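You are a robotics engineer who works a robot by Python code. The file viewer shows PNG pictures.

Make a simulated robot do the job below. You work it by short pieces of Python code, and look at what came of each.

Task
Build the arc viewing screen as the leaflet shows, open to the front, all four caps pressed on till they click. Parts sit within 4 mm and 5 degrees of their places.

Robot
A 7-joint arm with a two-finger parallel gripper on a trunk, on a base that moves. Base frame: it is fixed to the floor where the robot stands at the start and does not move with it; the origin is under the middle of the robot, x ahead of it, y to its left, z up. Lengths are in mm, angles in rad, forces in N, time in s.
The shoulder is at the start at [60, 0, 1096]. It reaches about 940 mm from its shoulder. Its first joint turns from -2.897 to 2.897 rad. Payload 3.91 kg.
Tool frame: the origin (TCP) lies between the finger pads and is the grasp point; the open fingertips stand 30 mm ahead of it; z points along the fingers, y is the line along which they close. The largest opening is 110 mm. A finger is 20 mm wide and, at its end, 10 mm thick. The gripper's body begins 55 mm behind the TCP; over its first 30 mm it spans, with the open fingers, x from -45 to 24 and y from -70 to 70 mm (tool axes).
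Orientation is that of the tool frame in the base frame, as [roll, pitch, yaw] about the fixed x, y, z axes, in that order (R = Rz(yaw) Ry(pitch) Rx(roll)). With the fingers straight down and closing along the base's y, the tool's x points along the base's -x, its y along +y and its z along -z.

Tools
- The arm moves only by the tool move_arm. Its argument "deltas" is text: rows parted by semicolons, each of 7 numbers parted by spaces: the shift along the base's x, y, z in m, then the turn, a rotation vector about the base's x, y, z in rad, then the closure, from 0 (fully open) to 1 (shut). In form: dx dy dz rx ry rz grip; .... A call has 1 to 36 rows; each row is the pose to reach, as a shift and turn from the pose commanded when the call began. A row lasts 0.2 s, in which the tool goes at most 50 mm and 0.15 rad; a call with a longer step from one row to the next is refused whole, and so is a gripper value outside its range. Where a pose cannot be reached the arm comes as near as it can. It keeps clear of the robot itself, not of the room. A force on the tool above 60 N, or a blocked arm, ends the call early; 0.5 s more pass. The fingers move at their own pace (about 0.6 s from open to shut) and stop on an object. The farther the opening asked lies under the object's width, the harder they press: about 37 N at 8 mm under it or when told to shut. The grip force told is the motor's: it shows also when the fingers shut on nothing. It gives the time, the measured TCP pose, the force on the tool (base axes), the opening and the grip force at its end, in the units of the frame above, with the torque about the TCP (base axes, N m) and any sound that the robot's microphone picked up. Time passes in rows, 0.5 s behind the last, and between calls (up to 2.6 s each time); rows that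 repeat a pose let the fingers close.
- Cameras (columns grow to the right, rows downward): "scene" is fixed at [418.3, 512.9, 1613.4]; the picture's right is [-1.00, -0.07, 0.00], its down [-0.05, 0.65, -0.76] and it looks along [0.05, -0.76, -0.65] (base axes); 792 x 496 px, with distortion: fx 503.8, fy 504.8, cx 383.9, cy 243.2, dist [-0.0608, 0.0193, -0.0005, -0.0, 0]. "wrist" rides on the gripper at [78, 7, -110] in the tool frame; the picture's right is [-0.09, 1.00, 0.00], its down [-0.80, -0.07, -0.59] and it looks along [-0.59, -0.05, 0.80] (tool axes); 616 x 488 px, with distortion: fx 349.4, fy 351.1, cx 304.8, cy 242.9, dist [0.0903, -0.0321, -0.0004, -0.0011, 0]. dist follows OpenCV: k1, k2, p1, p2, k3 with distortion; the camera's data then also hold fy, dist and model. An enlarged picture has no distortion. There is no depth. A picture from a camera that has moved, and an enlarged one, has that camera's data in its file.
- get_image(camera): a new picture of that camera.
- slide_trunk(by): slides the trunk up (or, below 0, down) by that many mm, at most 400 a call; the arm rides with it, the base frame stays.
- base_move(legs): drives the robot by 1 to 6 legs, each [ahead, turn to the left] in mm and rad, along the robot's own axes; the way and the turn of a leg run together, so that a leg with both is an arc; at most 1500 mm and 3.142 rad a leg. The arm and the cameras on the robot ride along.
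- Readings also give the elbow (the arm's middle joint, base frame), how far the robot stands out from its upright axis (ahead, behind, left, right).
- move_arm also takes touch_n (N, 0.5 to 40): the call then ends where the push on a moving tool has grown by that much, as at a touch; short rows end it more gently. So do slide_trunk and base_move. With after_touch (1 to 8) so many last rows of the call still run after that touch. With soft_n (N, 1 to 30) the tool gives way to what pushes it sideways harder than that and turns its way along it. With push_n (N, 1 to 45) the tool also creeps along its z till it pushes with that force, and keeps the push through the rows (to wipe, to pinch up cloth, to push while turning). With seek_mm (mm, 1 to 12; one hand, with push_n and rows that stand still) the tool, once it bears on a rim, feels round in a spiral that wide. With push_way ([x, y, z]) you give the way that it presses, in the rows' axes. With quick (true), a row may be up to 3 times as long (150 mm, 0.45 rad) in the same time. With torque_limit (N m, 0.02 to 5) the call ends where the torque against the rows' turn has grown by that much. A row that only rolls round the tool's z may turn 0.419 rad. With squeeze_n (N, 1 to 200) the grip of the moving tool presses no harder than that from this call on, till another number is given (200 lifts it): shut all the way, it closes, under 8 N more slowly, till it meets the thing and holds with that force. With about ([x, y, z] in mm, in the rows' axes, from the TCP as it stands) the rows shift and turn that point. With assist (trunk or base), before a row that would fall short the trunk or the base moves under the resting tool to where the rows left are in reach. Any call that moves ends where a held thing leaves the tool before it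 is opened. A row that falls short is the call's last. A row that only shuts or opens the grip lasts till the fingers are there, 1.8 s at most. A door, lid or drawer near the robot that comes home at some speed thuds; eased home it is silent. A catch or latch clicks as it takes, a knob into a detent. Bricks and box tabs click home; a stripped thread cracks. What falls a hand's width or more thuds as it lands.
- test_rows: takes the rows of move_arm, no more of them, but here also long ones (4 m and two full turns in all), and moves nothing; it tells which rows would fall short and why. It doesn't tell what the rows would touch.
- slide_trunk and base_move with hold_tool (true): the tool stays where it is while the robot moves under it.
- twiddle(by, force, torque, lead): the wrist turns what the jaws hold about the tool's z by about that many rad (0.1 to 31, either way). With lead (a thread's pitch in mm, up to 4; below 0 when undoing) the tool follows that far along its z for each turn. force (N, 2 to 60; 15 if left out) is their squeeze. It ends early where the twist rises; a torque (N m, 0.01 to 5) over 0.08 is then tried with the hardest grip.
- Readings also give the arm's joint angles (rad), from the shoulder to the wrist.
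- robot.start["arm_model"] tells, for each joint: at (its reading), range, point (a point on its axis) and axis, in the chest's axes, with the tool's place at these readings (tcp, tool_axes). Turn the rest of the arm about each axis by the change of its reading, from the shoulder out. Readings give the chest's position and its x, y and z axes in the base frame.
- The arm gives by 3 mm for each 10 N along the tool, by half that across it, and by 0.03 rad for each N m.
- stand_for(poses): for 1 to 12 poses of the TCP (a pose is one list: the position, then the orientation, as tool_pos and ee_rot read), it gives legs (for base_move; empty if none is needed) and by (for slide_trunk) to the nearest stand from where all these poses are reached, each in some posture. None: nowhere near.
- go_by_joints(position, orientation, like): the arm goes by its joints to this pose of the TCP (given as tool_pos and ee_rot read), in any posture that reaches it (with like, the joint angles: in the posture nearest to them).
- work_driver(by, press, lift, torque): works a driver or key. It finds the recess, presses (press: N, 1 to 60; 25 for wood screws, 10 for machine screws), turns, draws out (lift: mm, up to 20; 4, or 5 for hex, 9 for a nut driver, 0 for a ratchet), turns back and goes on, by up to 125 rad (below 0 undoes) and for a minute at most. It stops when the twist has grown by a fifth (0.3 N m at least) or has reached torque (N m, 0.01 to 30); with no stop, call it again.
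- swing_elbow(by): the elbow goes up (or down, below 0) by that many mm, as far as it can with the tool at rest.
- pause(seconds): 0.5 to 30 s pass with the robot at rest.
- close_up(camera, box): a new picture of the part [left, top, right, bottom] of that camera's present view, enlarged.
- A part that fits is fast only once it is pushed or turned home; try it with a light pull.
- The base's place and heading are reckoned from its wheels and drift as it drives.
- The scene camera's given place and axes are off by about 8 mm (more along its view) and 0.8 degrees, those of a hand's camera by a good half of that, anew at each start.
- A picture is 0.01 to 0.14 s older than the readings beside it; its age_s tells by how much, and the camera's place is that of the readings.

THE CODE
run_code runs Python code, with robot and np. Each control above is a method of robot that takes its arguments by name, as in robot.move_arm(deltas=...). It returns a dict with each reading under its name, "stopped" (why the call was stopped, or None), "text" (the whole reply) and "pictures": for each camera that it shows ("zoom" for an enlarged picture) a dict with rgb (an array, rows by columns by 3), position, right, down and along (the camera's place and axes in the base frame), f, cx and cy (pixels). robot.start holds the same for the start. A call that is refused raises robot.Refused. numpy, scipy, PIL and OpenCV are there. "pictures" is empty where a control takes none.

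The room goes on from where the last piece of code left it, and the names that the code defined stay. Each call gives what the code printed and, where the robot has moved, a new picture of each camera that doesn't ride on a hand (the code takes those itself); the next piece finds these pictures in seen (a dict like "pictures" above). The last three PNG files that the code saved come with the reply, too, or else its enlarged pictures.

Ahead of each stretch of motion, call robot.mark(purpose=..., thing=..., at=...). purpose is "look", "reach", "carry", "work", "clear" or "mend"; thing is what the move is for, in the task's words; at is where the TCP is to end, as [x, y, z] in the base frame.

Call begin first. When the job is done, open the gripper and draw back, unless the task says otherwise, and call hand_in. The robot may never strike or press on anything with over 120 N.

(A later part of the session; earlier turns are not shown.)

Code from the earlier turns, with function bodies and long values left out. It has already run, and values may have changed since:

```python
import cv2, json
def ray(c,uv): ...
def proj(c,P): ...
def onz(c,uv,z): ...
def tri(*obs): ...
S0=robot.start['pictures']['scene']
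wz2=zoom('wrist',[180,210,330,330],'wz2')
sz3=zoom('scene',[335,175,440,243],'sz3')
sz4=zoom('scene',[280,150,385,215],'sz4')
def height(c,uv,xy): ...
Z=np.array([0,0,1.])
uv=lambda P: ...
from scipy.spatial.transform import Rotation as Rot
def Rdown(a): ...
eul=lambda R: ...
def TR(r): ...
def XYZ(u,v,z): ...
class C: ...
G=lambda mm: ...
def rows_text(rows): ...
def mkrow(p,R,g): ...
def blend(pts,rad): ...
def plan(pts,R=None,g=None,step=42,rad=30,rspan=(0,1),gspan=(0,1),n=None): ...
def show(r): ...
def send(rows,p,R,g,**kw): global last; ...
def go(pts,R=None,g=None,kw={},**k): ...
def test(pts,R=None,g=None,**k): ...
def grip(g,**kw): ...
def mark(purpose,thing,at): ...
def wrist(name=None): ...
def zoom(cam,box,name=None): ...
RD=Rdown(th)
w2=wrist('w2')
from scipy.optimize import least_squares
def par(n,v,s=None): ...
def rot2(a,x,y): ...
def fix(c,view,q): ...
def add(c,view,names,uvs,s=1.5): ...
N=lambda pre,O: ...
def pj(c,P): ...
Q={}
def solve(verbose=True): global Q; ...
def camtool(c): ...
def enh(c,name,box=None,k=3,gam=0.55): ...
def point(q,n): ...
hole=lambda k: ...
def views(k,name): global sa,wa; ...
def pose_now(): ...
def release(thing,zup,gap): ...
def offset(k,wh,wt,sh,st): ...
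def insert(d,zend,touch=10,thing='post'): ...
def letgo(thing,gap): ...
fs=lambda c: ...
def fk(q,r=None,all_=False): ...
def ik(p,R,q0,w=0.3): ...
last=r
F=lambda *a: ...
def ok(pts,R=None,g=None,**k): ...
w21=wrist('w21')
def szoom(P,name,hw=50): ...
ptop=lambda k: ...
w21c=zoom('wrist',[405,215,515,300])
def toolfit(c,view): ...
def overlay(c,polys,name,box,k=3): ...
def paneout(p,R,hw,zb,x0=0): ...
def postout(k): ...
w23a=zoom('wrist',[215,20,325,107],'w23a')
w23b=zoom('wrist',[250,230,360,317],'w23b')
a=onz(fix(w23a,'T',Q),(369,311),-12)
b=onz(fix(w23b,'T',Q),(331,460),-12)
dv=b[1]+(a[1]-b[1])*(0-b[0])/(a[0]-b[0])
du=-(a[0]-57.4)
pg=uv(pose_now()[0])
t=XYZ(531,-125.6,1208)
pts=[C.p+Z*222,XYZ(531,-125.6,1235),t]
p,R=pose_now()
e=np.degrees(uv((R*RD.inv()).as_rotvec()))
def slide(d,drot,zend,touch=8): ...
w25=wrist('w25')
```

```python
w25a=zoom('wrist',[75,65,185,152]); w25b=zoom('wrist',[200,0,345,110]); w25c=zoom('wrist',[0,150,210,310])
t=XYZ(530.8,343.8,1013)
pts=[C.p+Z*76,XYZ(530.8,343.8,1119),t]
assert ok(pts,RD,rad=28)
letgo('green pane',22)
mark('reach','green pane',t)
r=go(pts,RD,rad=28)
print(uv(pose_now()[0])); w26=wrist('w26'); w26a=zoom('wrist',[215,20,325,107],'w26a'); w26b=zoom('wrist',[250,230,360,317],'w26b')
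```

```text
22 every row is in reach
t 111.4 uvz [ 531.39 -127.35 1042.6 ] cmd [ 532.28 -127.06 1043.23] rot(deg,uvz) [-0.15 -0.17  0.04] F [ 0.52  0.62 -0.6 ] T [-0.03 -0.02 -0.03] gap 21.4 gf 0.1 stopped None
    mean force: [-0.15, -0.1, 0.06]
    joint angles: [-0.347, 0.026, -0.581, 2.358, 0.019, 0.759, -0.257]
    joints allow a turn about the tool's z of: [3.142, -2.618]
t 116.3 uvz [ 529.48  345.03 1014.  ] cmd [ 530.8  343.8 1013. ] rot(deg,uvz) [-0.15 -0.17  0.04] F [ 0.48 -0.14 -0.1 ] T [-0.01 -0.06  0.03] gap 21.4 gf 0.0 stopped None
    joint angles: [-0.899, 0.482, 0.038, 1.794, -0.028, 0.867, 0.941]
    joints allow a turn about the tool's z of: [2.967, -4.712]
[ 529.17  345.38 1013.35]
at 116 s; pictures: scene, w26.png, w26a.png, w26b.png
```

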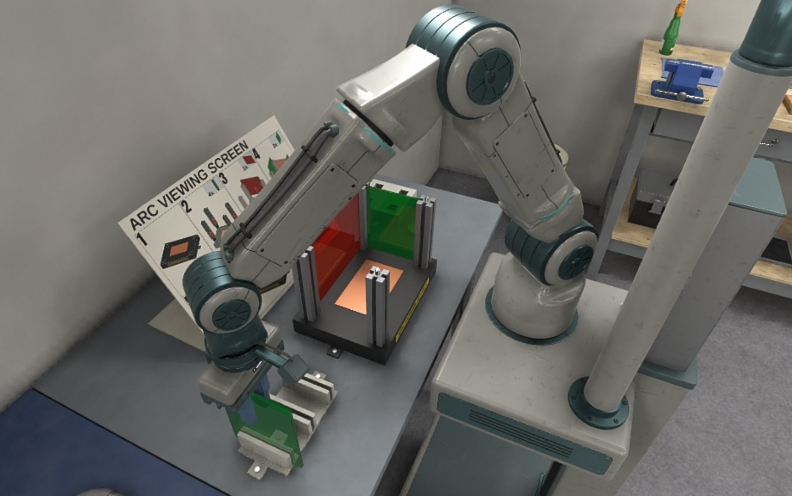

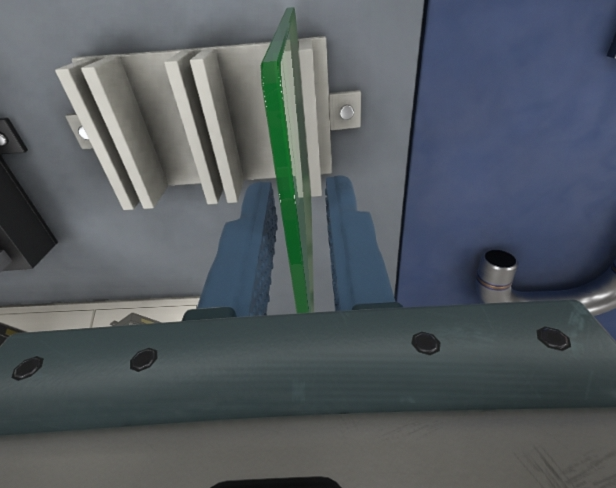

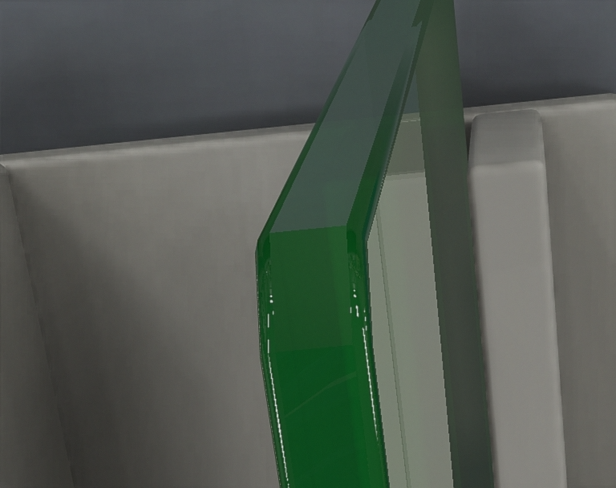

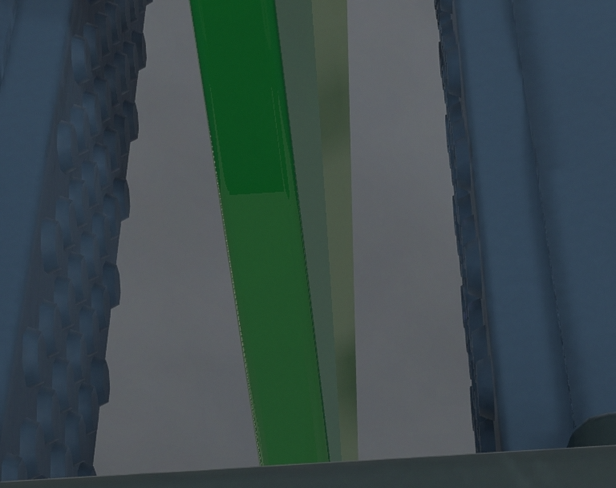

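```python
a=onz(fix(w26a,'T',Q),(316,348),-12); b=onz(fix(w26b,'T',Q),(295,461),-12); print(a,b)
p,R=pose_now(); e=(R*RD.inv()).as_rotvec(); print(np.degrees(uv(e)))
C.R=Rot.from_rotvec(e*0.5)*RD; C.p=p
dv=b[1]+(a[1]-b[1])*(0-b[0])/(a[0]-b[0]); du=-(a[0]-57.4); print(du,dv)
assert abs(du)<3 and abs(dv)<3
t=C.p+XYZ(du,dv,0)
r=send([mkrow(t,RD,G(14)),mkrow(t,RD,1.0)],t,RD,1.0)
pg=uv(pose_now()[0]); print(pg)
assert 1.5<last['finger_gap']<7
t=XYZ(530.9,94.3,1208); mark('carry','green pane',XYZ(530.9,94.3,1043))
pts=[C.p+Z*222,XYZ(530.9,94.3,1235),t]
assert ok(pts,rad=30)
r=go(pts,rad=30)
print(uv(pose_now()[0])); w27=wrist(); w27a=zoom('wrist',[235,0,345,87],'w27a')
s27a=szoom(ptop('C'),'s27a'); s27b=szoom(ptop('D'),'s27b')
```

```text
[ 56.36  -1.25 -12.  ] [-25.91  -1.13 -12.  ]
[-0.11 -0.19  0.02]
1.044669761990555 -1.167977120578139
t 116.9 uvz [ 529.43  344.9  1014.5 ] cmd [ 530.21  344.22 1013.35] rot(deg,uvz) [ 0.15 -0.17  0.1 ] F [ 0.34 -0.62  0.7 ] T [-0.02 -0.02 -0.01] gap 4.4 gf 37.3 stopped None
    joint angles: [-0.892, 0.476, 0.04, 1.798, -0.024, 0.862, 0.932]
    joints allow a turn about the tool's z of: [2.967, -4.712]
[ 530.28  344.24 1014.33]
17 every row is in reach
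t 120.7 uvz [ 528.76   92.17 1207.9 ] cmd [ 530.9   94.3 1208. ] rot(deg,uvz) [ 0.09 -0.11  0.1 ] F [ 0.33  0.55 -2.1 ] T [-0.01 -0.03 -0.01] gap 4.4 gf 36.6 stopped None
    joint angles: [-0.597, -0.122, -0.129, 1.986, -0.014, 1.276, 0.463]
    joints allow a turn about the tool's z of: [2.618, -3.491]
[ 529.58   92.75 1207.84]
at 121 s; pictures: scene, w27a.png, s27a.png, s27b.png
```

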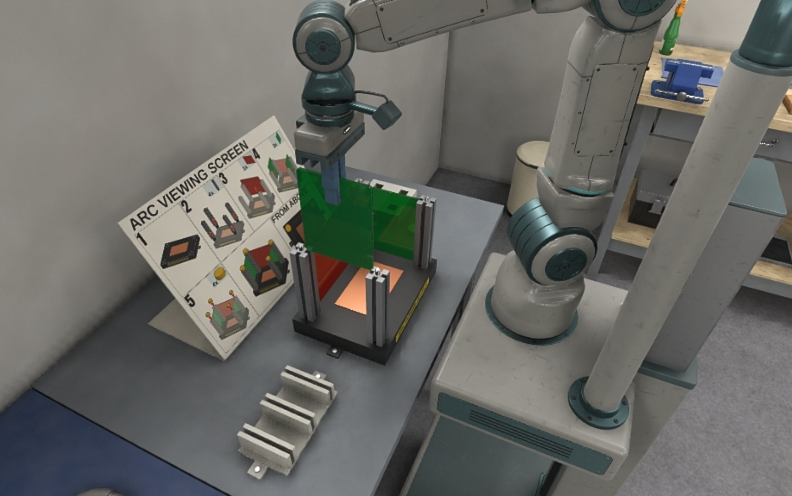

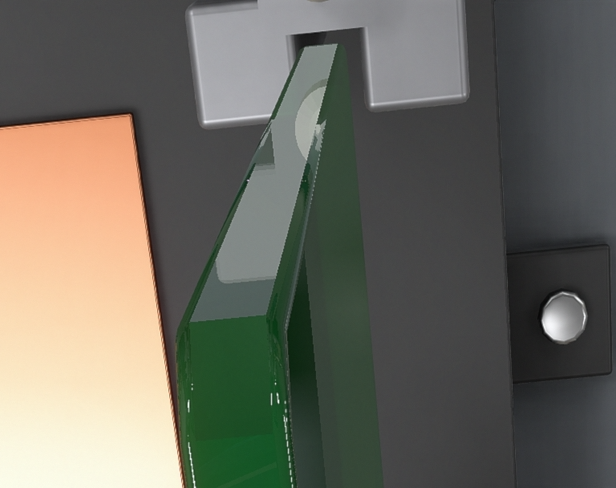

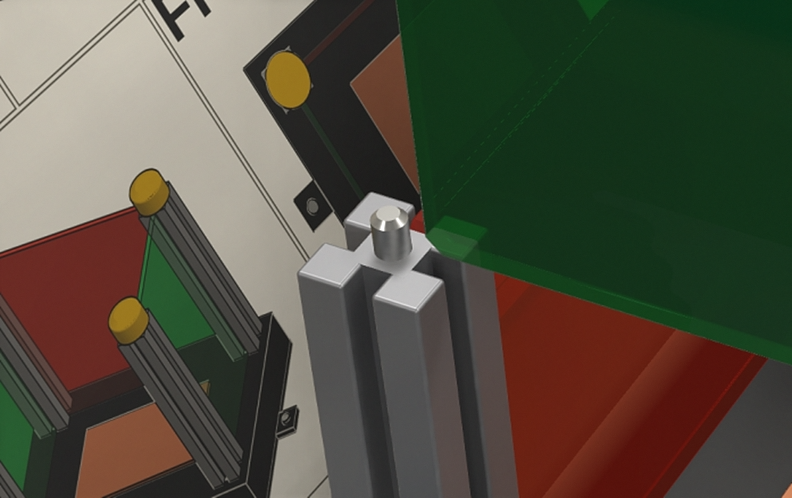

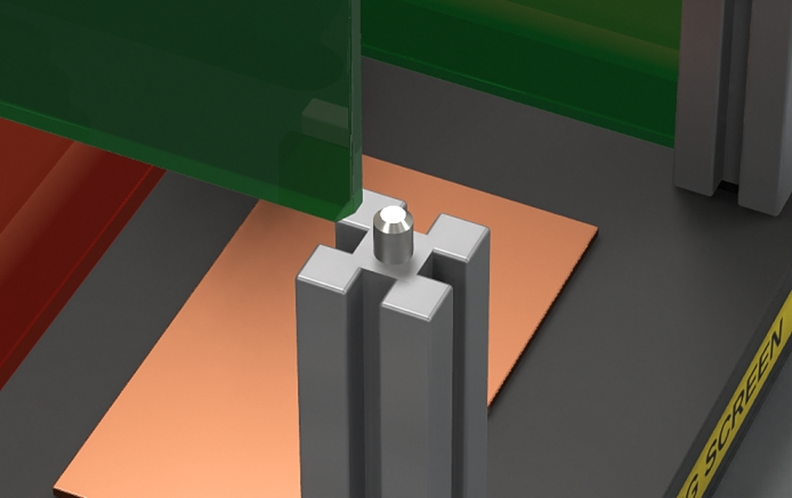

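```python
r=slide((0.8,0.6),(0,0,0),1036)
w28=wrist('w28'); w28b=zoom('wrist',[200,0,345,110],'w28b'); s28=zoom('scene',[280,170,460,360],'s28')
```

```text
t 128.5 uvz [ 531.36   94.09 1044.2 ] cmd [ 531.7   94.9 1036. ] rot(deg,uvz) [ 0.15 -0.17  0.1 ] F [-0.56  1.5   0.8 ] T [ 0.05 -0.04  0.04] gap 4.4 gf 37.1 stopped stopped in row 19: the force on the tool changed by as much as was asked; the commanded pose now lies on the row's line, as far along as the tool got
    joint angles: [-0.571, 0.079, -0.12, 2.288, 0.017, 0.771, 0.426]
    joints allow a turn about the tool's z of: [2.618, -3.491]
    stopped in row 19: the force on the tool changed by as much as was asked; the commanded pose now lies on the row's line, as far along as the tool got
at 129 s; pictures: scene, w28.png, w28b.png, s28.png
```

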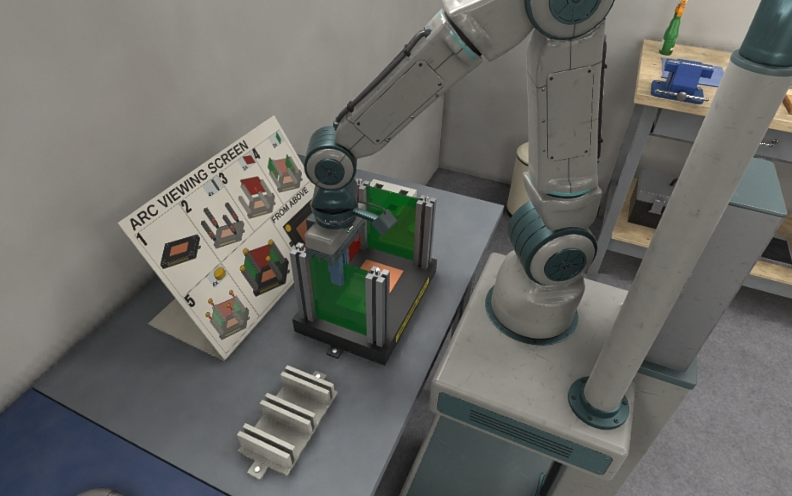

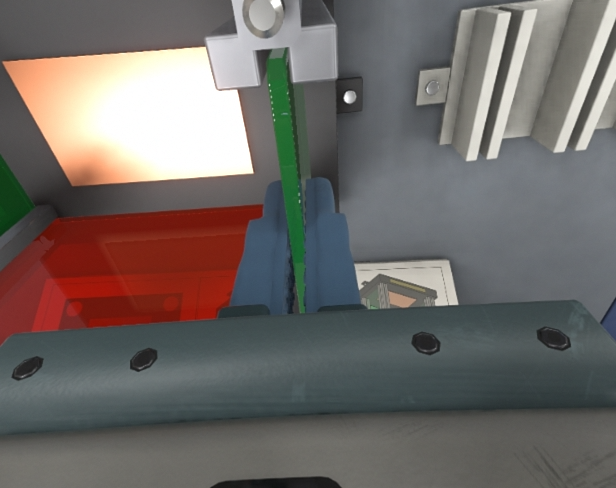

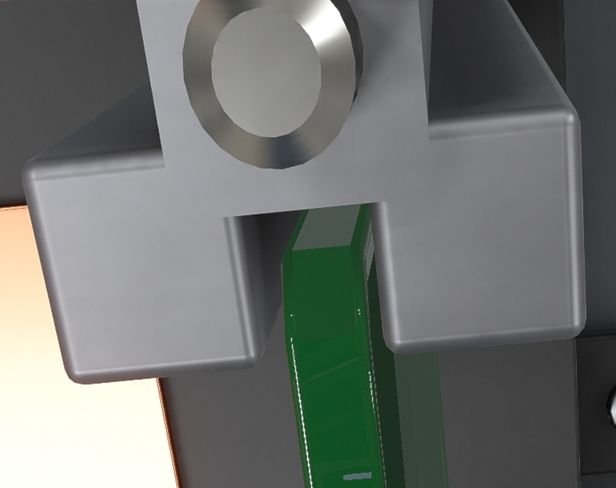

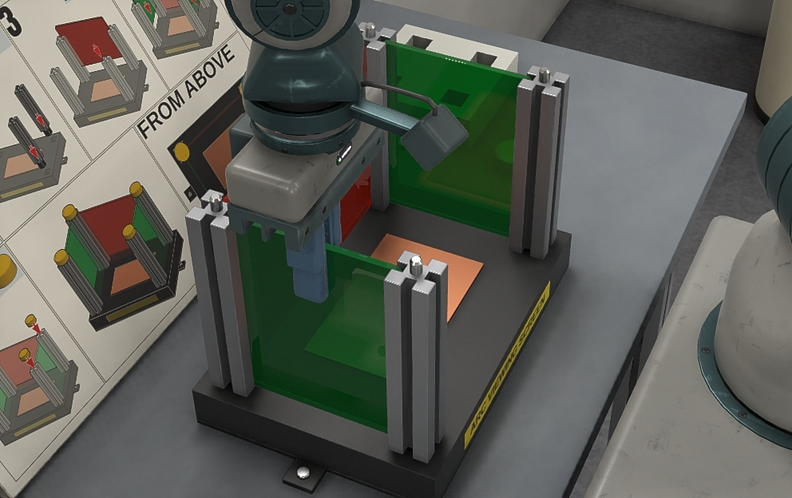

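```python
def ymask(c):
    h=cv2.cvtColor(cv2.GaussianBlur(c['rgb'],(0,0),0.6),cv2.COLOR_RGB2HSV)
    return ((h[...,0]>14)&(h[...,0]<36)&(h[...,1]>105)&(h[...,2]>35)).astype('uint8')
ang=np.linspace(0,2*np.pi,72,endpoint=False)
def cyl(P,rad,h,ax=None,b=1.2):
    ring=np.c_[np.cos(ang),np.sin(ang),0*ang]
    pts=np.vstack([ring*rad+[0,0,0.3],ring*rad+[0,0,h-b],ring*(rad-.3*b)+[0,0,h-.3*b],ring*(rad-b)+[0,0,h]])
    if ax is not None: pts=ax.apply(pts)
    return pts+P
def blob(c,near):
    n,lab,st,cen=cv2.connectedComponentsWithStats(ymask(c)); ids=[i for i in range(1,n) if st[i,4]>150]
    i=min(ids,key=lambda i:np.linalg.norm(cen[i]-near)); y,x=np.nonzero(lab==i); return cv2.convexHull(np.c_[x,y].astype('int32')).reshape(-1,2).astype(float)
DIR=np.c_[np.cos(ang[::3]),np.sin(ang[::3])]
def capfit(cams,P0,free=False,rad=18,h=17,z=None):
    sup=[(blob(c,pj(c,P0+Z*8)[0])@DIR.T).max(0)+0.3 for c in cams]
    def res(x):
        P=XYZ(x[0],x[1],x[2] if free else P0[2]); r_,h_=(x[3],x[4]) if free else (rad,h)
        return np.concatenate([(pj(c,cyl(P,r_,h_))@DIR.T).max(0)-s for c,s in zip(cams,sup)])
    s=least_squares(res,list(uv(P0))+[rad,h] if free else uv(P0)[:2],loss='soft_l1'); print(s.x,'rms',np.sqrt((s.fun**2).mean()).round(2)); return s.x
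zt=Q['zt'][0]
c1=onz(fix(w25,'x',Q),(131,108),871); c1[2]=zt
x=capfit([fix(w25a,'x',Q),fs(sz3),fix(wz2,'0',Q)],c1,True); crad,ch=x[3],x[4]
CAP={1:capfit([fix(w25a,'x',Q),fs(sz3),fix(wz2,'0',Q)],c1,rad=crad,h=ch)}
c2=onz(fs(sz4),(368,328),871);c2[2]=zt; CAP[2]=capfit([fs(sz4),fix(w21c,'21',Q)],c2,rad=crad,h=ch)
c3=onz(fix(w2,'2',Q),(275,288),871);c3[2]=zt; CAP[3]=capfit([fix(w21c,'21',Q)],c3,rad=crad,h=ch); print(uv(c3))
c4=onz(fix(w2,'2',Q),(339,297),871);c4[2]=zt; CAP[4]=capfit([fix(w2,'2',Q)],c4,rad=crad,h=ch)
# leaflet's right edge
o_,d_=ray(fs(S0),(274,115)); cw=fix(w21,'21',Q); oa,da=ray(cw,(376,188)); ob,db=ray(cw,(555,297)); n_=np.cross(da,db)
Ptop=o_+d_*((oa-o_)@n_)/(d_@n_); print('leaflet top right',uv(Ptop),'bottom',uv(onz(cw,(376,188),865)))
p,R,J=fk(np.array(last['joint angles']),all_=True); print([uv(j) for j in J])
sw=szoom(J[5]-Z*50,None,110)
ax6=np.cross(J[5]-J[4],Z); ax6/=np.linalg.norm(ax6); e1=np.cross(ax6,Z)
polys=[([J[5]+ax6*s+40*(np.cos(a)*e1+np.sin(a)*Z) for a in np.linspace(0,6.3,40)],col) for s,col in((45,(255,255,0)),(-45,(255,0,0)))]
polys+=[([p+R.apply([x,y,-55]) for x,y in[(24,70),(-45,70),(-45,-70),(24,-70),(24,70)]],(0,255,255))]
overlay(fs(sw),polys,'ow',[0,0,792,498],1)
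```

```text
[ 528.68 -256.79  860.19   17.8    16.27] rms 2.06
[ 528.26 -255.92] rms 2.78
[ 787.06 -306.13] rms 0.5
[ 858.24 -336.6 ] rms 2.69
[ 857.25 -337.98  862.04]
[ 884.55 -252.86] rms 0.3
leaflet top right [ 835.99 -189.68 1128.76] bottom [ 689.36 -185.25  865.  ]
[array([225.4 , -52.47, 937.6 ]), array([ 225.39,  -52.46, 1097.6 ]), array([ 232.99,  -47.69, 1211.2 ]), array([ 284.87,  -20.44, 1473.45]), array([ 380.33,   24.17, 1419.86]), array([ 531.58,   93.73, 1249.8 ]), array([ 531.77,   94.  , 1179.81])]
at 129 s; pictures: ow.png
```

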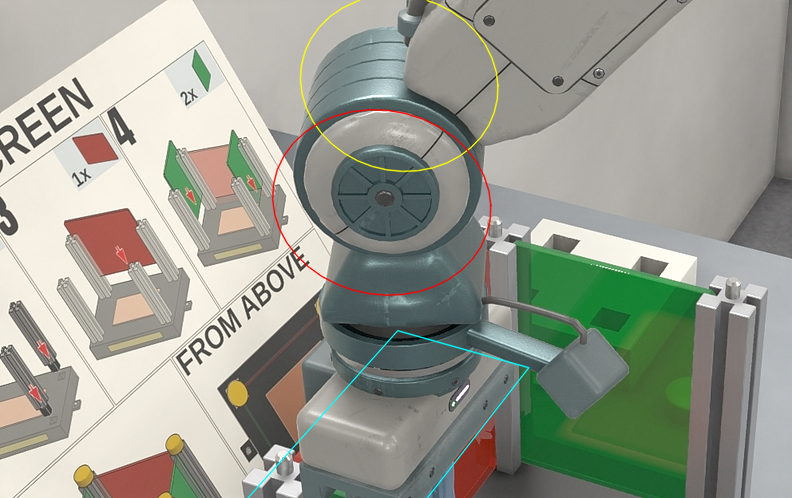

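```python
t=XYZ(528.5,-256.3,935)
pts=[C.p+Z*76,XYZ(528.5,-256.3,1120),t]
assert ok(pts[:2]+[t-Z*42],RD,rad=34)
letgo('green pane',22)
mark('reach','cap',XYZ(528.5,-256.3,895))
r=go(pts,RD,G(52),gspan=(0.2,0.6),rad=34)
print(uv(pose_now()[0])); w29=wrist('w29'); w29a=zoom('wrist',[220,85,385,215],'w29a'); s29=szoom(XYZ(528.5,-256.3,900),'s29')
```

```text
22 every row is in reach
t 129.1 uvz [ 531.32   94.19 1044.1 ] cmd [ 531.79   94.53 1043.89] rot(deg,uvz) [ 0.15 -0.17  0.1 ] F [-0.12 -0.26 -0.3 ] T [ 0.01 -0.02  0.  ] gap 21.5 gf 0.1 stopped None
    mean force: [-0.11, 0.19, 0.35]
    joint angles: [-0.571, 0.079, -0.12, 2.288, 0.016, 0.771, 0.428]
    joints allow a turn about the tool's z of: [2.618, -3.491]
t 133.6 uvz [ 528.23 -257.75  933.9 ] cmd [ 528.5 -256.3  935. ] rot(deg,uvz) [0.03 0.06 0.21] F [ 0.49  0.4  -1.  ] T [ 0.   -0.03 -0.02] gap 52.6 gf 0.0 stopped None
    joint angles: [0.108, 0.435, -0.541, 2.295, 0.454, 0.513, -1.025]
    joints allow a turn about the tool's z of: [4.712, -3.491]
[ 528.73 -257.28  934.  ]
at 134 s; pictures: scene, w29.png, w29a.png, s29.png
```

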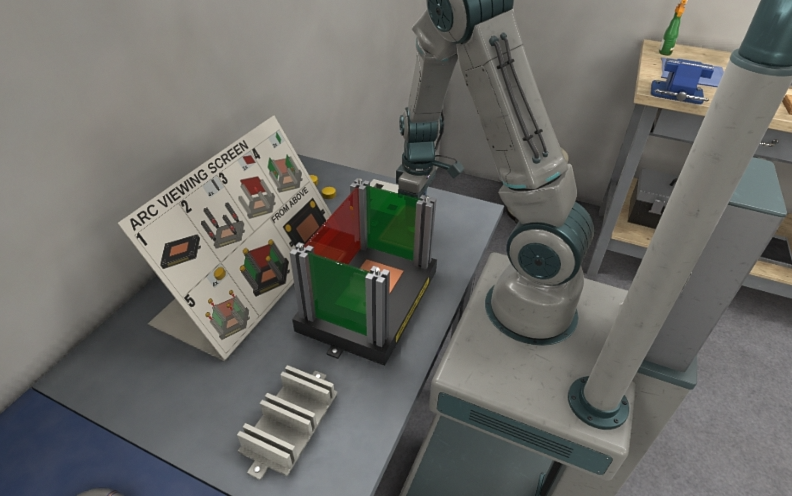

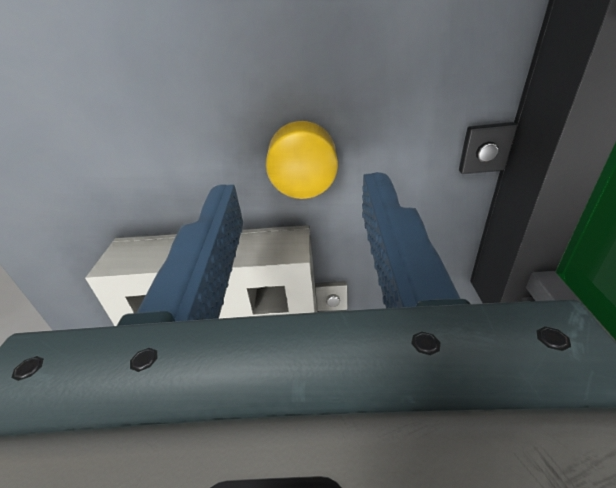

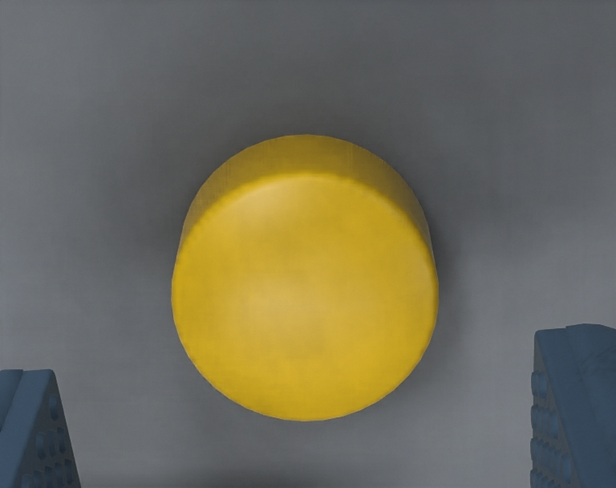

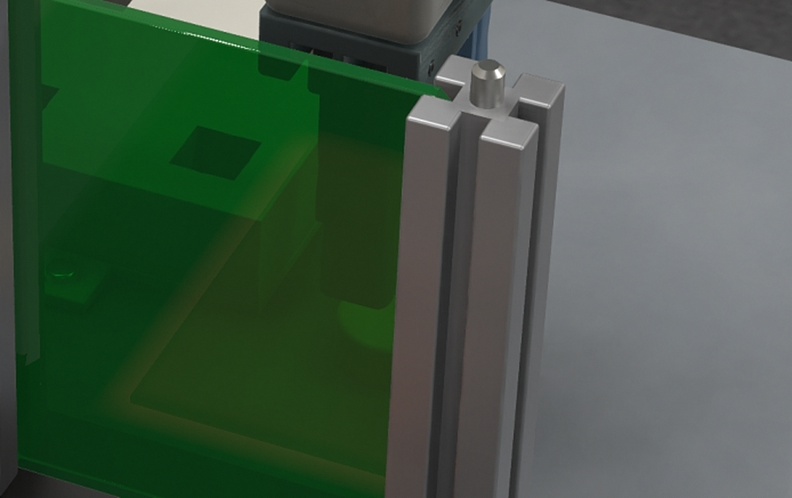

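```python
x=capfit([fix(w29a,'x',Q),fs(sz3)],c1,True)
x=capfit([fix(w29a,'x',Q),fix(w25a,'x',Q),fs(sz3)],c1,True)
for dz in(-2,-1,0,1):
  for rr_ in (17.5,18): print(dz,rr_,end=' '); x=capfit([fix(w29a,'x',Q)],c1+Z*dz,rad=rr_,h=16)
p,R=camtool(w29a); print(uv(p),np.degrees(uv((R*RD.inv()).as_rotvec())))
```

```text
[ 526.94 -256.17  861.23   17.81   16.07] rms 0.75
[ 527.68 -256.3   861.11   17.89   15.59] rms 3.86
-2 17.5 [ 527.08 -256.29] rms 3.38
-2 18 [ 527.44 -256.22] rms 0.77
-1 17.5 [ 526.78 -256.25] rms 2.47
-1 18 [ 527.04 -256.18] rms 1.38
0 17.5 [ 526.46 -256.21] rms 1.62
0 18 [ 526.7  -256.16] rms 2.18
1 17.5 [ 526.08 -256.13] rms 0.88
1 18 [ 526.38 -256.14] rms 3.07
[ 529.23 -256.81  934.1 ] [0.04 0.07 0.22]
at 134 s; pictures: none, as the robot has not moved
```

```python
C.p=camtool(w29a)[0]; C.R=Rot.from_rotvec([0,0,np.radians(0.2)])*RD
t=XYZ(527.0,-256.2,894.2); mark('reach','cap',t)
rows,p_,R_,g_=plan([t],RD,G(46))
r=send(rows+[mkrow(t,RD,1.0)],t,RD,1.0)
print(uv(pose_now()[0])); w30=wrist(); w30a=zoom('wrist',[220,130,385,260],'w30a')
```

```text
t 135.1 uvz [ 526.37 -255.88  894.2 ] cmd [ 527.  -256.2  894.2] rot(deg,uvz) [-0.03  0.11 -0.19] F [0.32 0.01 0.5 ] T [ 0.01  0.01 -0.01] gap 34.5 gf 37.3 stopped None
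    joint angles: [0.206, 0.522, -0.431, 2.313, 0.553, 0.403, -1.108]
    joints allow a turn about the tool's z of: [4.712, -3.491]
[ 526.57 -255.83  894.33]
at 135 s; pictures: scene, w30a.png
```

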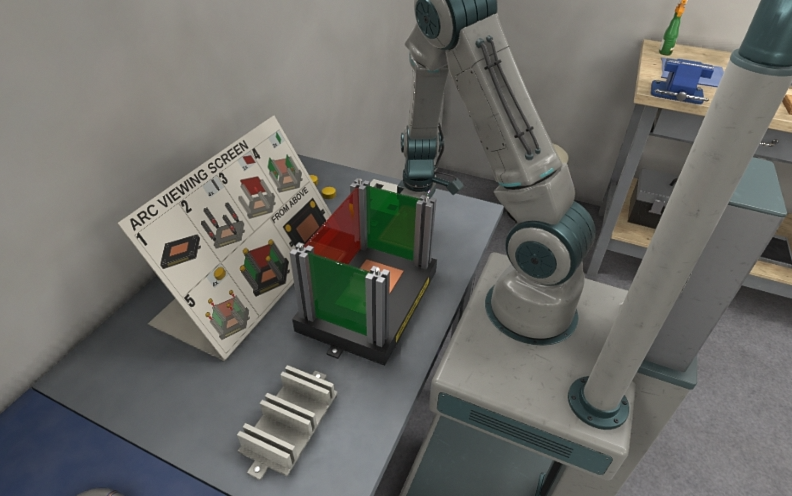

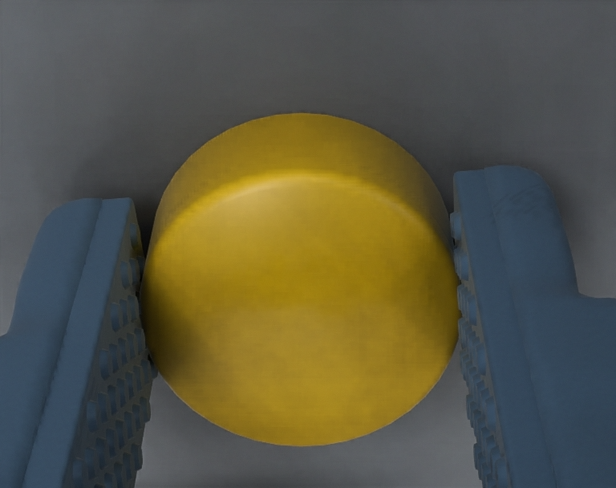

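```python
def rel(c,R=RD):
    c=fix(c,'T',Q)
    for k in('position','right','down','along'): c[k]=R.apply(c[k])
    return c
x=capfit([rel(w30a)],XYZ(0,0,-33),True); x=capfit([rel(w30a)],XYZ(0,0,-33),rad=17.8,h=16)
t=XYZ(460.3,94.4,1106); mark('carry','cap',t)
pts=[C.p+Z*232,XYZ(460.3,94.4,1126),t]
assert ok(pts,rad=40)
r=go(pts,rad=40)
print(uv(pose_now()[0])); w31=wrist(); w31a=zoom('wrist',[220,115,385,245],'w31a'); s31=szoom(ptop('D')+Z*12,'s31')
x=capfit([rel(w31a)],XYZ(0,0,-33),rad=17.8,h=16)
```

```text
[ 403.72  -44.17 -753.65  109.13   98.63] rms 1.38
[0.66 0.12] rms 1.79
20 every row is in reach
t 139.4 uvz [ 459.19   94.91 1106.9 ] cmd [ 460.3   94.4 1106. ] rot(deg,uvz) [-0.03  0.23 -0.19] F [-0.06 -0.98 -0.5 ] T [-0.03 -0.03  0.  ] gap 34.5 gf 36.9 stopped None
    joint angles: [-0.508, -0.183, 0.056, 2.351, 0.012, 0.977, 0.548]
    joints allow a turn about the tool's z of: [2.618, -3.665]
[ 459.84   95.11 1107.12]
[0.71 0.15] rms 3.18
at 139 s; pictures: scene, w31a.png, s31.png
```

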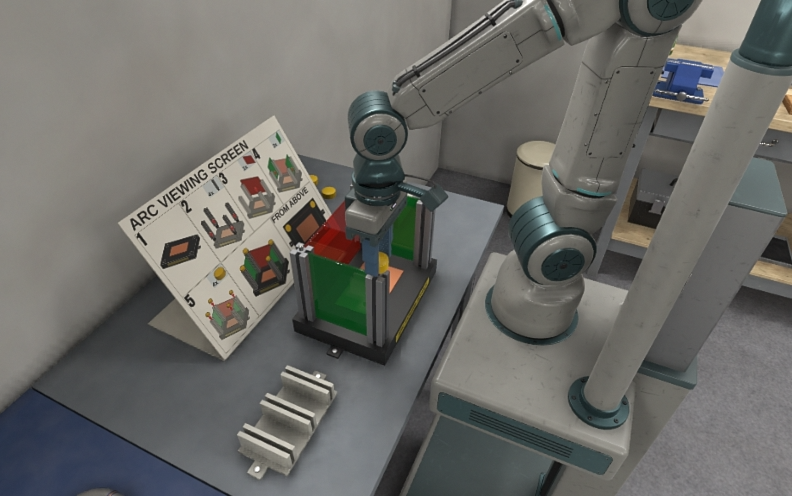

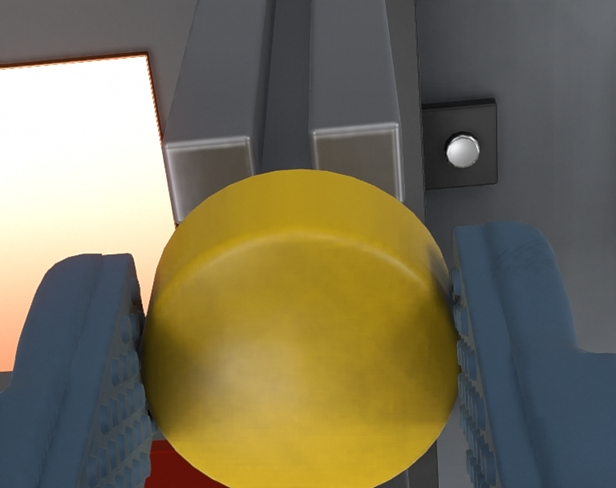

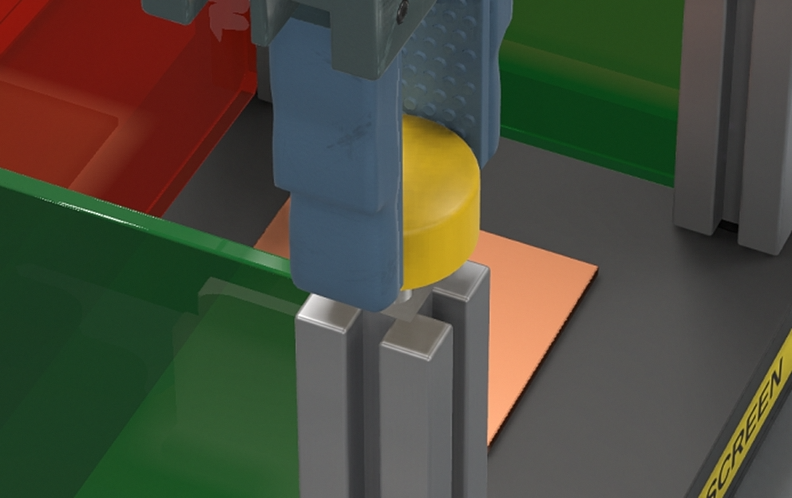

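```python
def postrel(c,a,b,dz,R=RD):
    A_,B_=uv(onz(rel(c,R),a,dz)),uv(onz(rel(c,R),b,dz)); print('edge',A_,B_,np.linalg.norm(A_-B_)); return (A_+B_)/2+[14.7,0,0]
pr=postrel(w31a,(164,143),(401,123),-49.6); print(pr)
def capout(P): return [([P+Z*h+17.8*np.array([np.cos(a),np.sin(a),0]) for a in np.linspace(0,6.3,60)],(255,0,0)) for h in(0,16)]
cp=ptop('D')-XYZ(*pr)+XYZ(0.66,0.12,-33)
overlay(fs(s31),capout(cp)+postout('D'),'oc',[270,100,530,380],3)
overlay(rel(w31a),capout(XYZ(0.66,0.12,-33))+[([p-ptop('D')+XYZ(*pr) for p in postout('D')[0][0]],(0,255,255))],'ow',[120,90,490,488],2)
```

```text
edge [-14.36 -15.63 -49.6 ] [-14.36  13.68 -49.6 ] 29.311550192095346
[  0.34  -0.98 -49.6 ]
at 139 s; pictures: oc.png, ow.png
```

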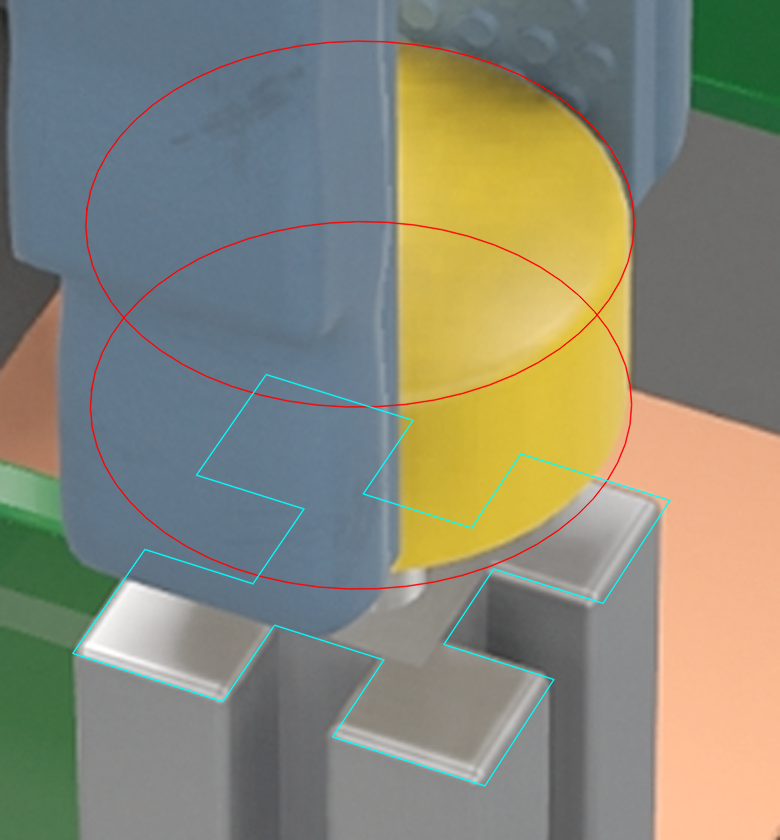

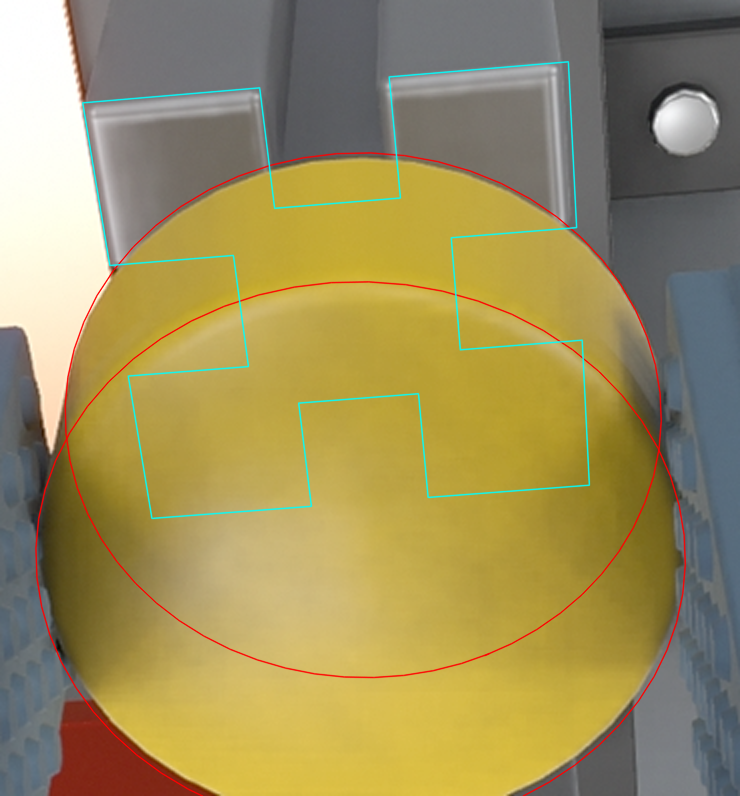

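```python
def press(d,depth,touch=30):
    a=C.p+XYZ(d[0],d[1],-1.5); t=a-Z*(depth-1.5)
    zs=np.linspace(a[2],t[2],int(np.ceil(depth/2.5))+1)
    mark('work','cap',t+Z*7)
    r=send([mkrow([a[0],a[1],z],C.R,C.g) for z in zs],t,C.R,C.g,touch_n=touch)
    if r['stopped']: C.p=np.array([t[0],t[1],r['tool_pos'][2]-0.3*max(0,r['wrist_force'][2])])
    return r
r=press((-0.25,-1.1),16.6+7)
print(uv(pose_now()[0])); w32a=zoom('wrist',[220,130,385,260],'w32a'); s32=szoom(ptop('D')+Z*12,'s32')
```

```text
t 142.1 uvz [ 459.18   94.37 1089.7 ] cmd [ 460.05   93.3  1082.4 ] rot(deg,uvz) [ 0.15 -0.17 -0.25] F [-0.29  2.24 20.1 ] T [0.01 0.03 0.  ] gap 34.5 gf 36.2 stopped None
    joint angles: [-0.503, -0.162, 0.054, 2.388, 0.012, 0.915, 0.543]
    joints allow a turn about the tool's z of: [2.618, -3.665]
    heard: snap
[ 459.48   94.5  1090.27]
at 142 s; pictures: scene, w32a.png, s32.png
```

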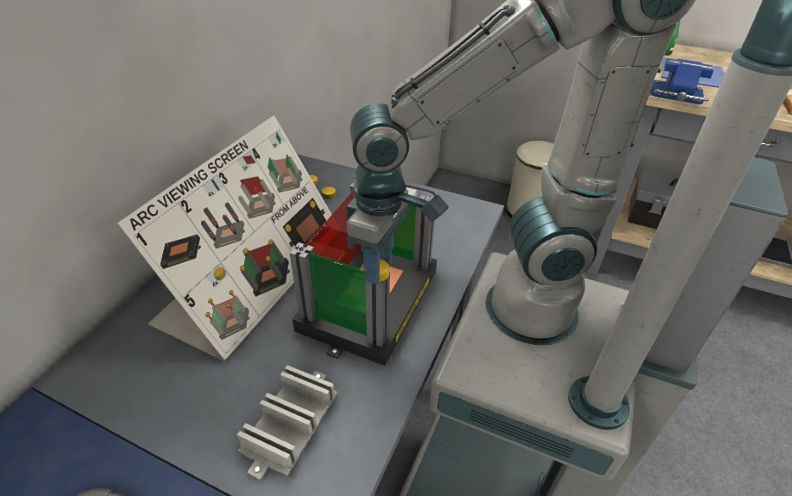

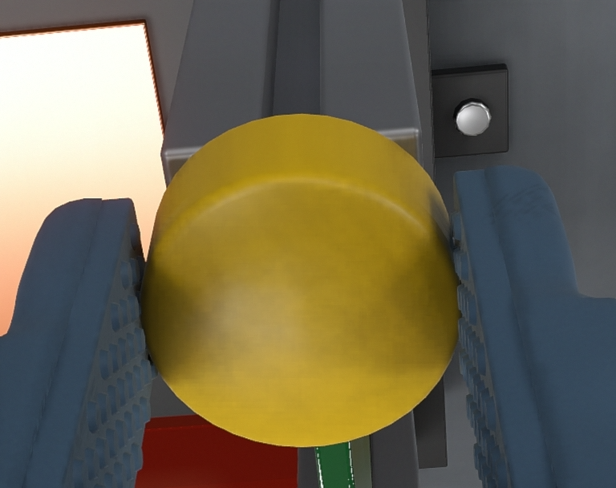

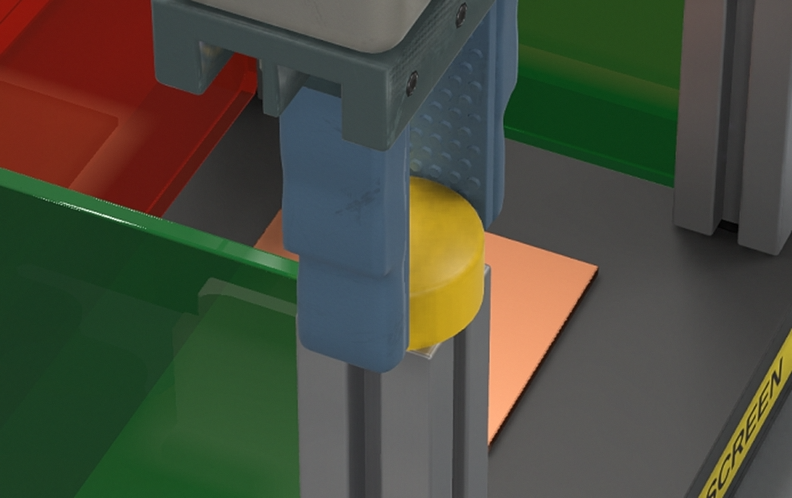

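```python
def pull():
    global zseat
    zseat=C.p[2]+0.3*last['wrist_force'][2]; t=C.p.copy(); t[2]=zseat+2.0; mark('work','cap',t)
    m=C.p.copy(); m[2]=zseat
    return send([mkrow(m,C.R,C.g),mkrow(t,C.R,C.g)],t,C.R,C.g)
r=pull()
w33a=zoom('wrist',[220,130,385,260],'w33a'); s33=szoom(ptop('D')+Z*12,'s33')
```

```text
t 142.9 uvz [ 458.93   92.46 1090.6 ] cmd [ 460.05   93.3  1090.43] rot(deg,uvz) [ 0.15 -0.06 -0.25] F [-0.36  0.4  -2.1 ] T [ 0.08 -0.08 -0.03] gap 34.5 gf 36.9 stopped None
    joint angles: [-0.501, -0.168, 0.054, 2.389, 0.014, 0.916, 0.541]
    joints allow a turn about the tool's z of: [2.618, -3.665]
at 143 s; pictures: scene, w33a.png, s33.png
```

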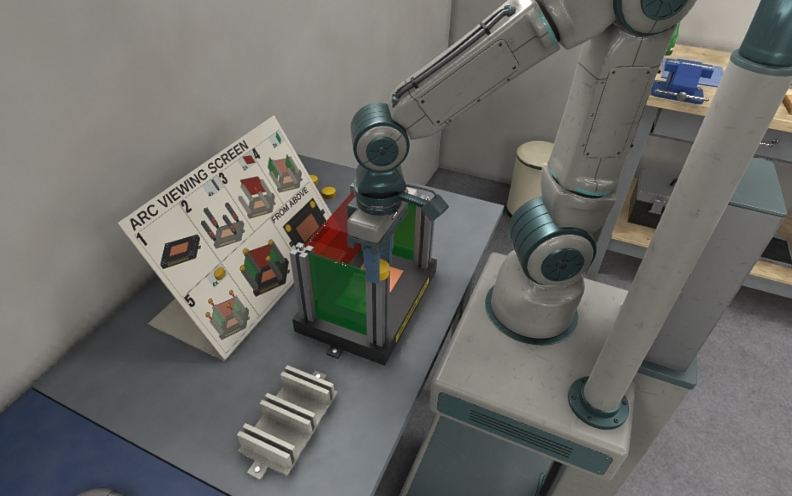

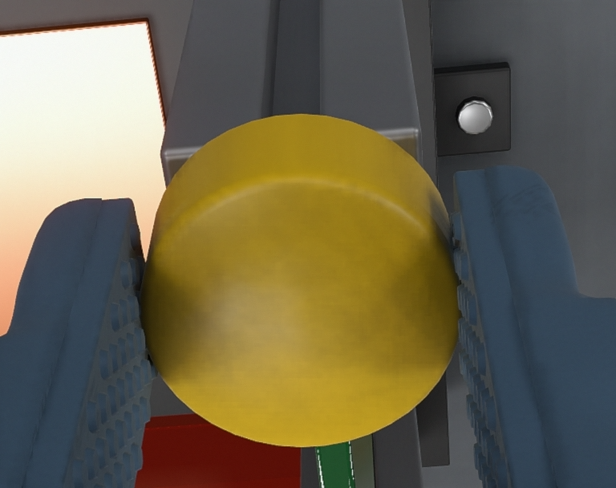

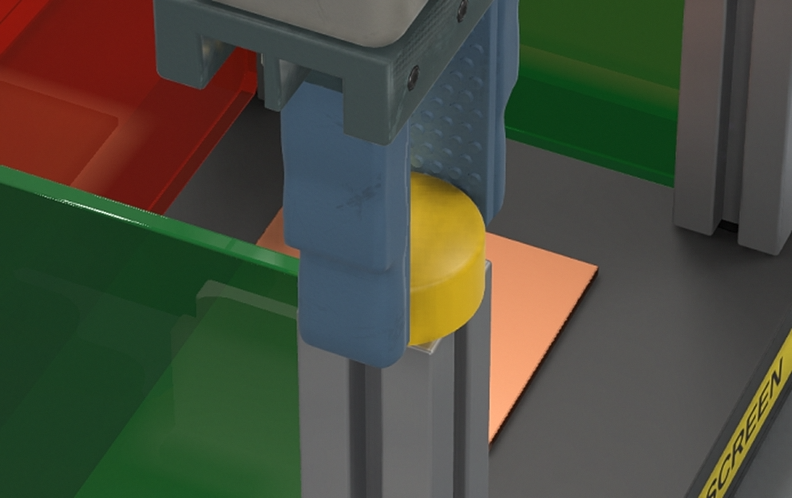

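```python
def letcap():
    t=C.p.copy(); t[2]=zseat-0.3; mark('clear','cap',t)
    r=send([mkrow(t,C.R,C.g),mkrow(t,C.R,G(52))],t,C.R,G(52)); assert r['finger_gap']>48; C.p=pose_now()[0]
t=XYZ(786.5,-306,935)
assert ok([C.p+Z*38,XYZ(786.5,-306,1128),t-Z*42],RD,rad=40)
letcap()
mark('reach','cap',t-Z*41)
r=go([C.p+Z*38,XYZ(786.5,-306,1128),t],RD,rad=40)
print(uv(pose_now()[0])); w34=wrist('w34'); w34a=zoom('wrist',[220,85,385,215],'w34a')
print([uv(j) for j in fk(np.array(last['joint angles']),all_=True)[2]])
```

```text
26 every row is in reach
t 143.7 uvz [ 459.32   93.14 1089.4 ] cmd [ 460.05   93.3  1088.13] rot(deg,uvz) [ 0.15 -0.17 -0.25] F [-0.01  0.32 -0.4 ] T [-0.06 -0.02  0.  ] gap 51.7 gf 0.1 stopped None
    joint angles: [-0.503, -0.164, 0.054, 2.391, 0.014, 0.911, 0.543]
    joints allow a turn about the tool's z of: [2.618, -3.665]
t 149.0 uvz [ 787.24 -306.52  934.9 ] cmd [ 786.5 -306.   935. ] rot(deg,uvz) [ 0.15 -0.06 -0.25] F [0.17 0.7  1.2 ] T [-0.03  0.01 -0.02] gap 51.7 gf 0.0 stopped None
    joint angles: [0.201, 0.89, -0.363, 1.344, 0.344, 0.969, -0.641]
    joints allow a turn about the tool's z of: [4.014, -3.142]
[ 787.19 -306.62  934.55]
[array([224.77, -52.56, 936.59]), array([ 224.78,  -52.57, 1096.59]), array([ 311.35,  -71.15, 1168.34]), array([ 532.44, -132.33, 1308.31]), array([ 629.98, -189.71, 1274.17]), array([ 786.68, -307.56, 1139.32]), array([ 786.75, -307.42, 1069.32])]
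at 149 s; pictures: scene, w34.png, w34a.png
```

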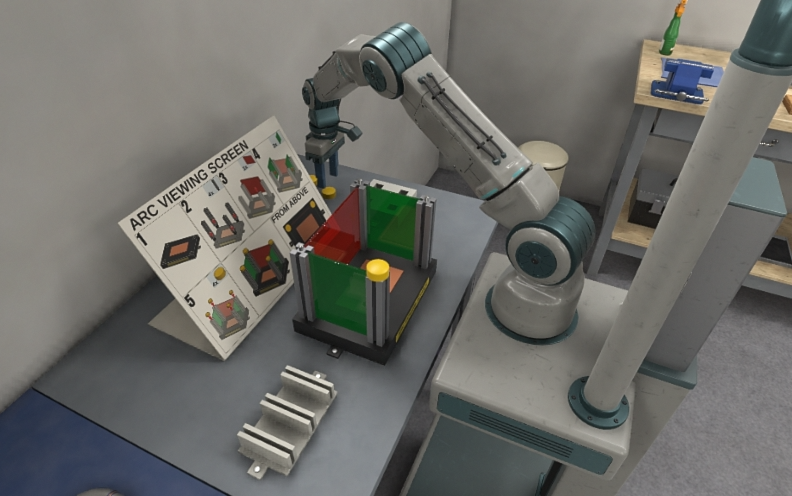

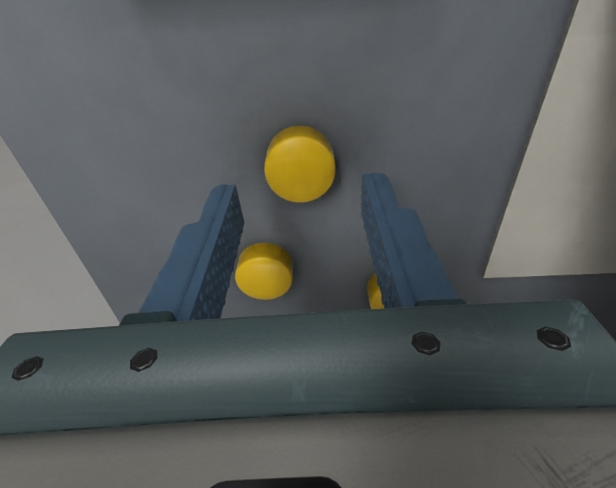

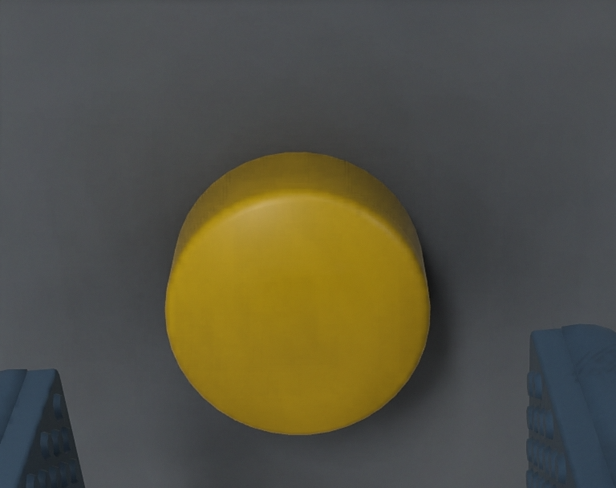

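```python
ZT=861.2
x=capfit([fix(w34a,'x',Q)],XYZ(787,-306,ZT),rad=17.8,h=16)
w34b=zoom('wrist',[210,225,320,312]); CAP[3]=capfit([fix(w34b,'x',Q)],XYZ(858,-337,ZT),rad=17.8,h=16)
print('prop',uv(onz(fix(w34,'x',Q),(483,277),863)))
p,R=pose_now(); e=(R*RD.inv()).as_rotvec(); print(np.degrees(uv(e))); C.R=Rot.from_rotvec(e*0.6)*RD
C.p=camtool(w34a)[0]; C.p[2]=p[2]
t=XYZ(x[0]+0.3,x[1],894.2); mark('reach','cap',t)
rows,p_,R_,g_=plan([t],RD,G(46))
r=send(rows+[mkrow(t,RD,1.0)],t,RD,1.0)
pg=uv(pose_now()[0]); print(pg); w35a=zoom('wrist',[220,130,385,260],'w35a'); w35=wrist()
assert 32<last['finger_gap']<37
hin=pg[2]-ZT; xin=capfit([rel(w35a)],XYZ(0,0,-hin),rad=17.8,h=16)
t=XYZ(601.0-xin[0],94.4-xin[1],1105); mark('carry','cap',t)
pts=[C.p+Z*234,XYZ(690,-150,1128),t+Z*23,t]
assert ok(pts,rad=45)
r=go(pts,rad=45)
ph=uv(pose_now()[0]); print(ph); w36a=zoom('wrist',[220,115,385,245],'w36a'); s36=szoom(ptop('C')+Z*12,'s36')
```

```text
[ 787.21 -307.15] rms 0.53
[ 857.73 -337.1 ] rms 0.66
prop [ 881.15 -193.98  863.  ]
[ 0.17 -0.04 -0.25]
t 151.0 uvz [ 787.97 -307.63  894.8 ] cmd [ 787.51 -307.15  894.2 ] rot(deg,uvz) [0.26 0.11 0.15] F [-0.01 -0.54 -0.1 ] T [ 0.   -0.03  0.03] gap 35.0 gf 37.7 stopped None
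    joint angles: [0.216, 0.949, -0.339, 1.347, 0.356, 0.906, -0.654]
    joints allow a turn about the tool's z of: [4.014, -3.142]
[ 787.36 -307.38  894.46]
[-0.63  0.1 ] rms 2.84
23 every row is in reach
t 156.0 uvz [ 601.62   96.41 1104.6 ] cmd [ 601.63   94.3  1105.  ] rot(deg,uvz) [0.26 0.11 0.15] F [-1.4   0.33 -0.1 ] T [-0.01 -0.    0.  ] gap 35.0 gf 36.8 stopped None
    joint angles: [-0.55, 0.143, -0.185, 2.002, 0.035, 0.997, 0.337]
    joints allow a turn about the tool's z of: [2.793, -3.316]
[ 602.08   95.5  1105.28]
at 156 s; pictures: scene, w35a.png, w36a.png, s36.png
```

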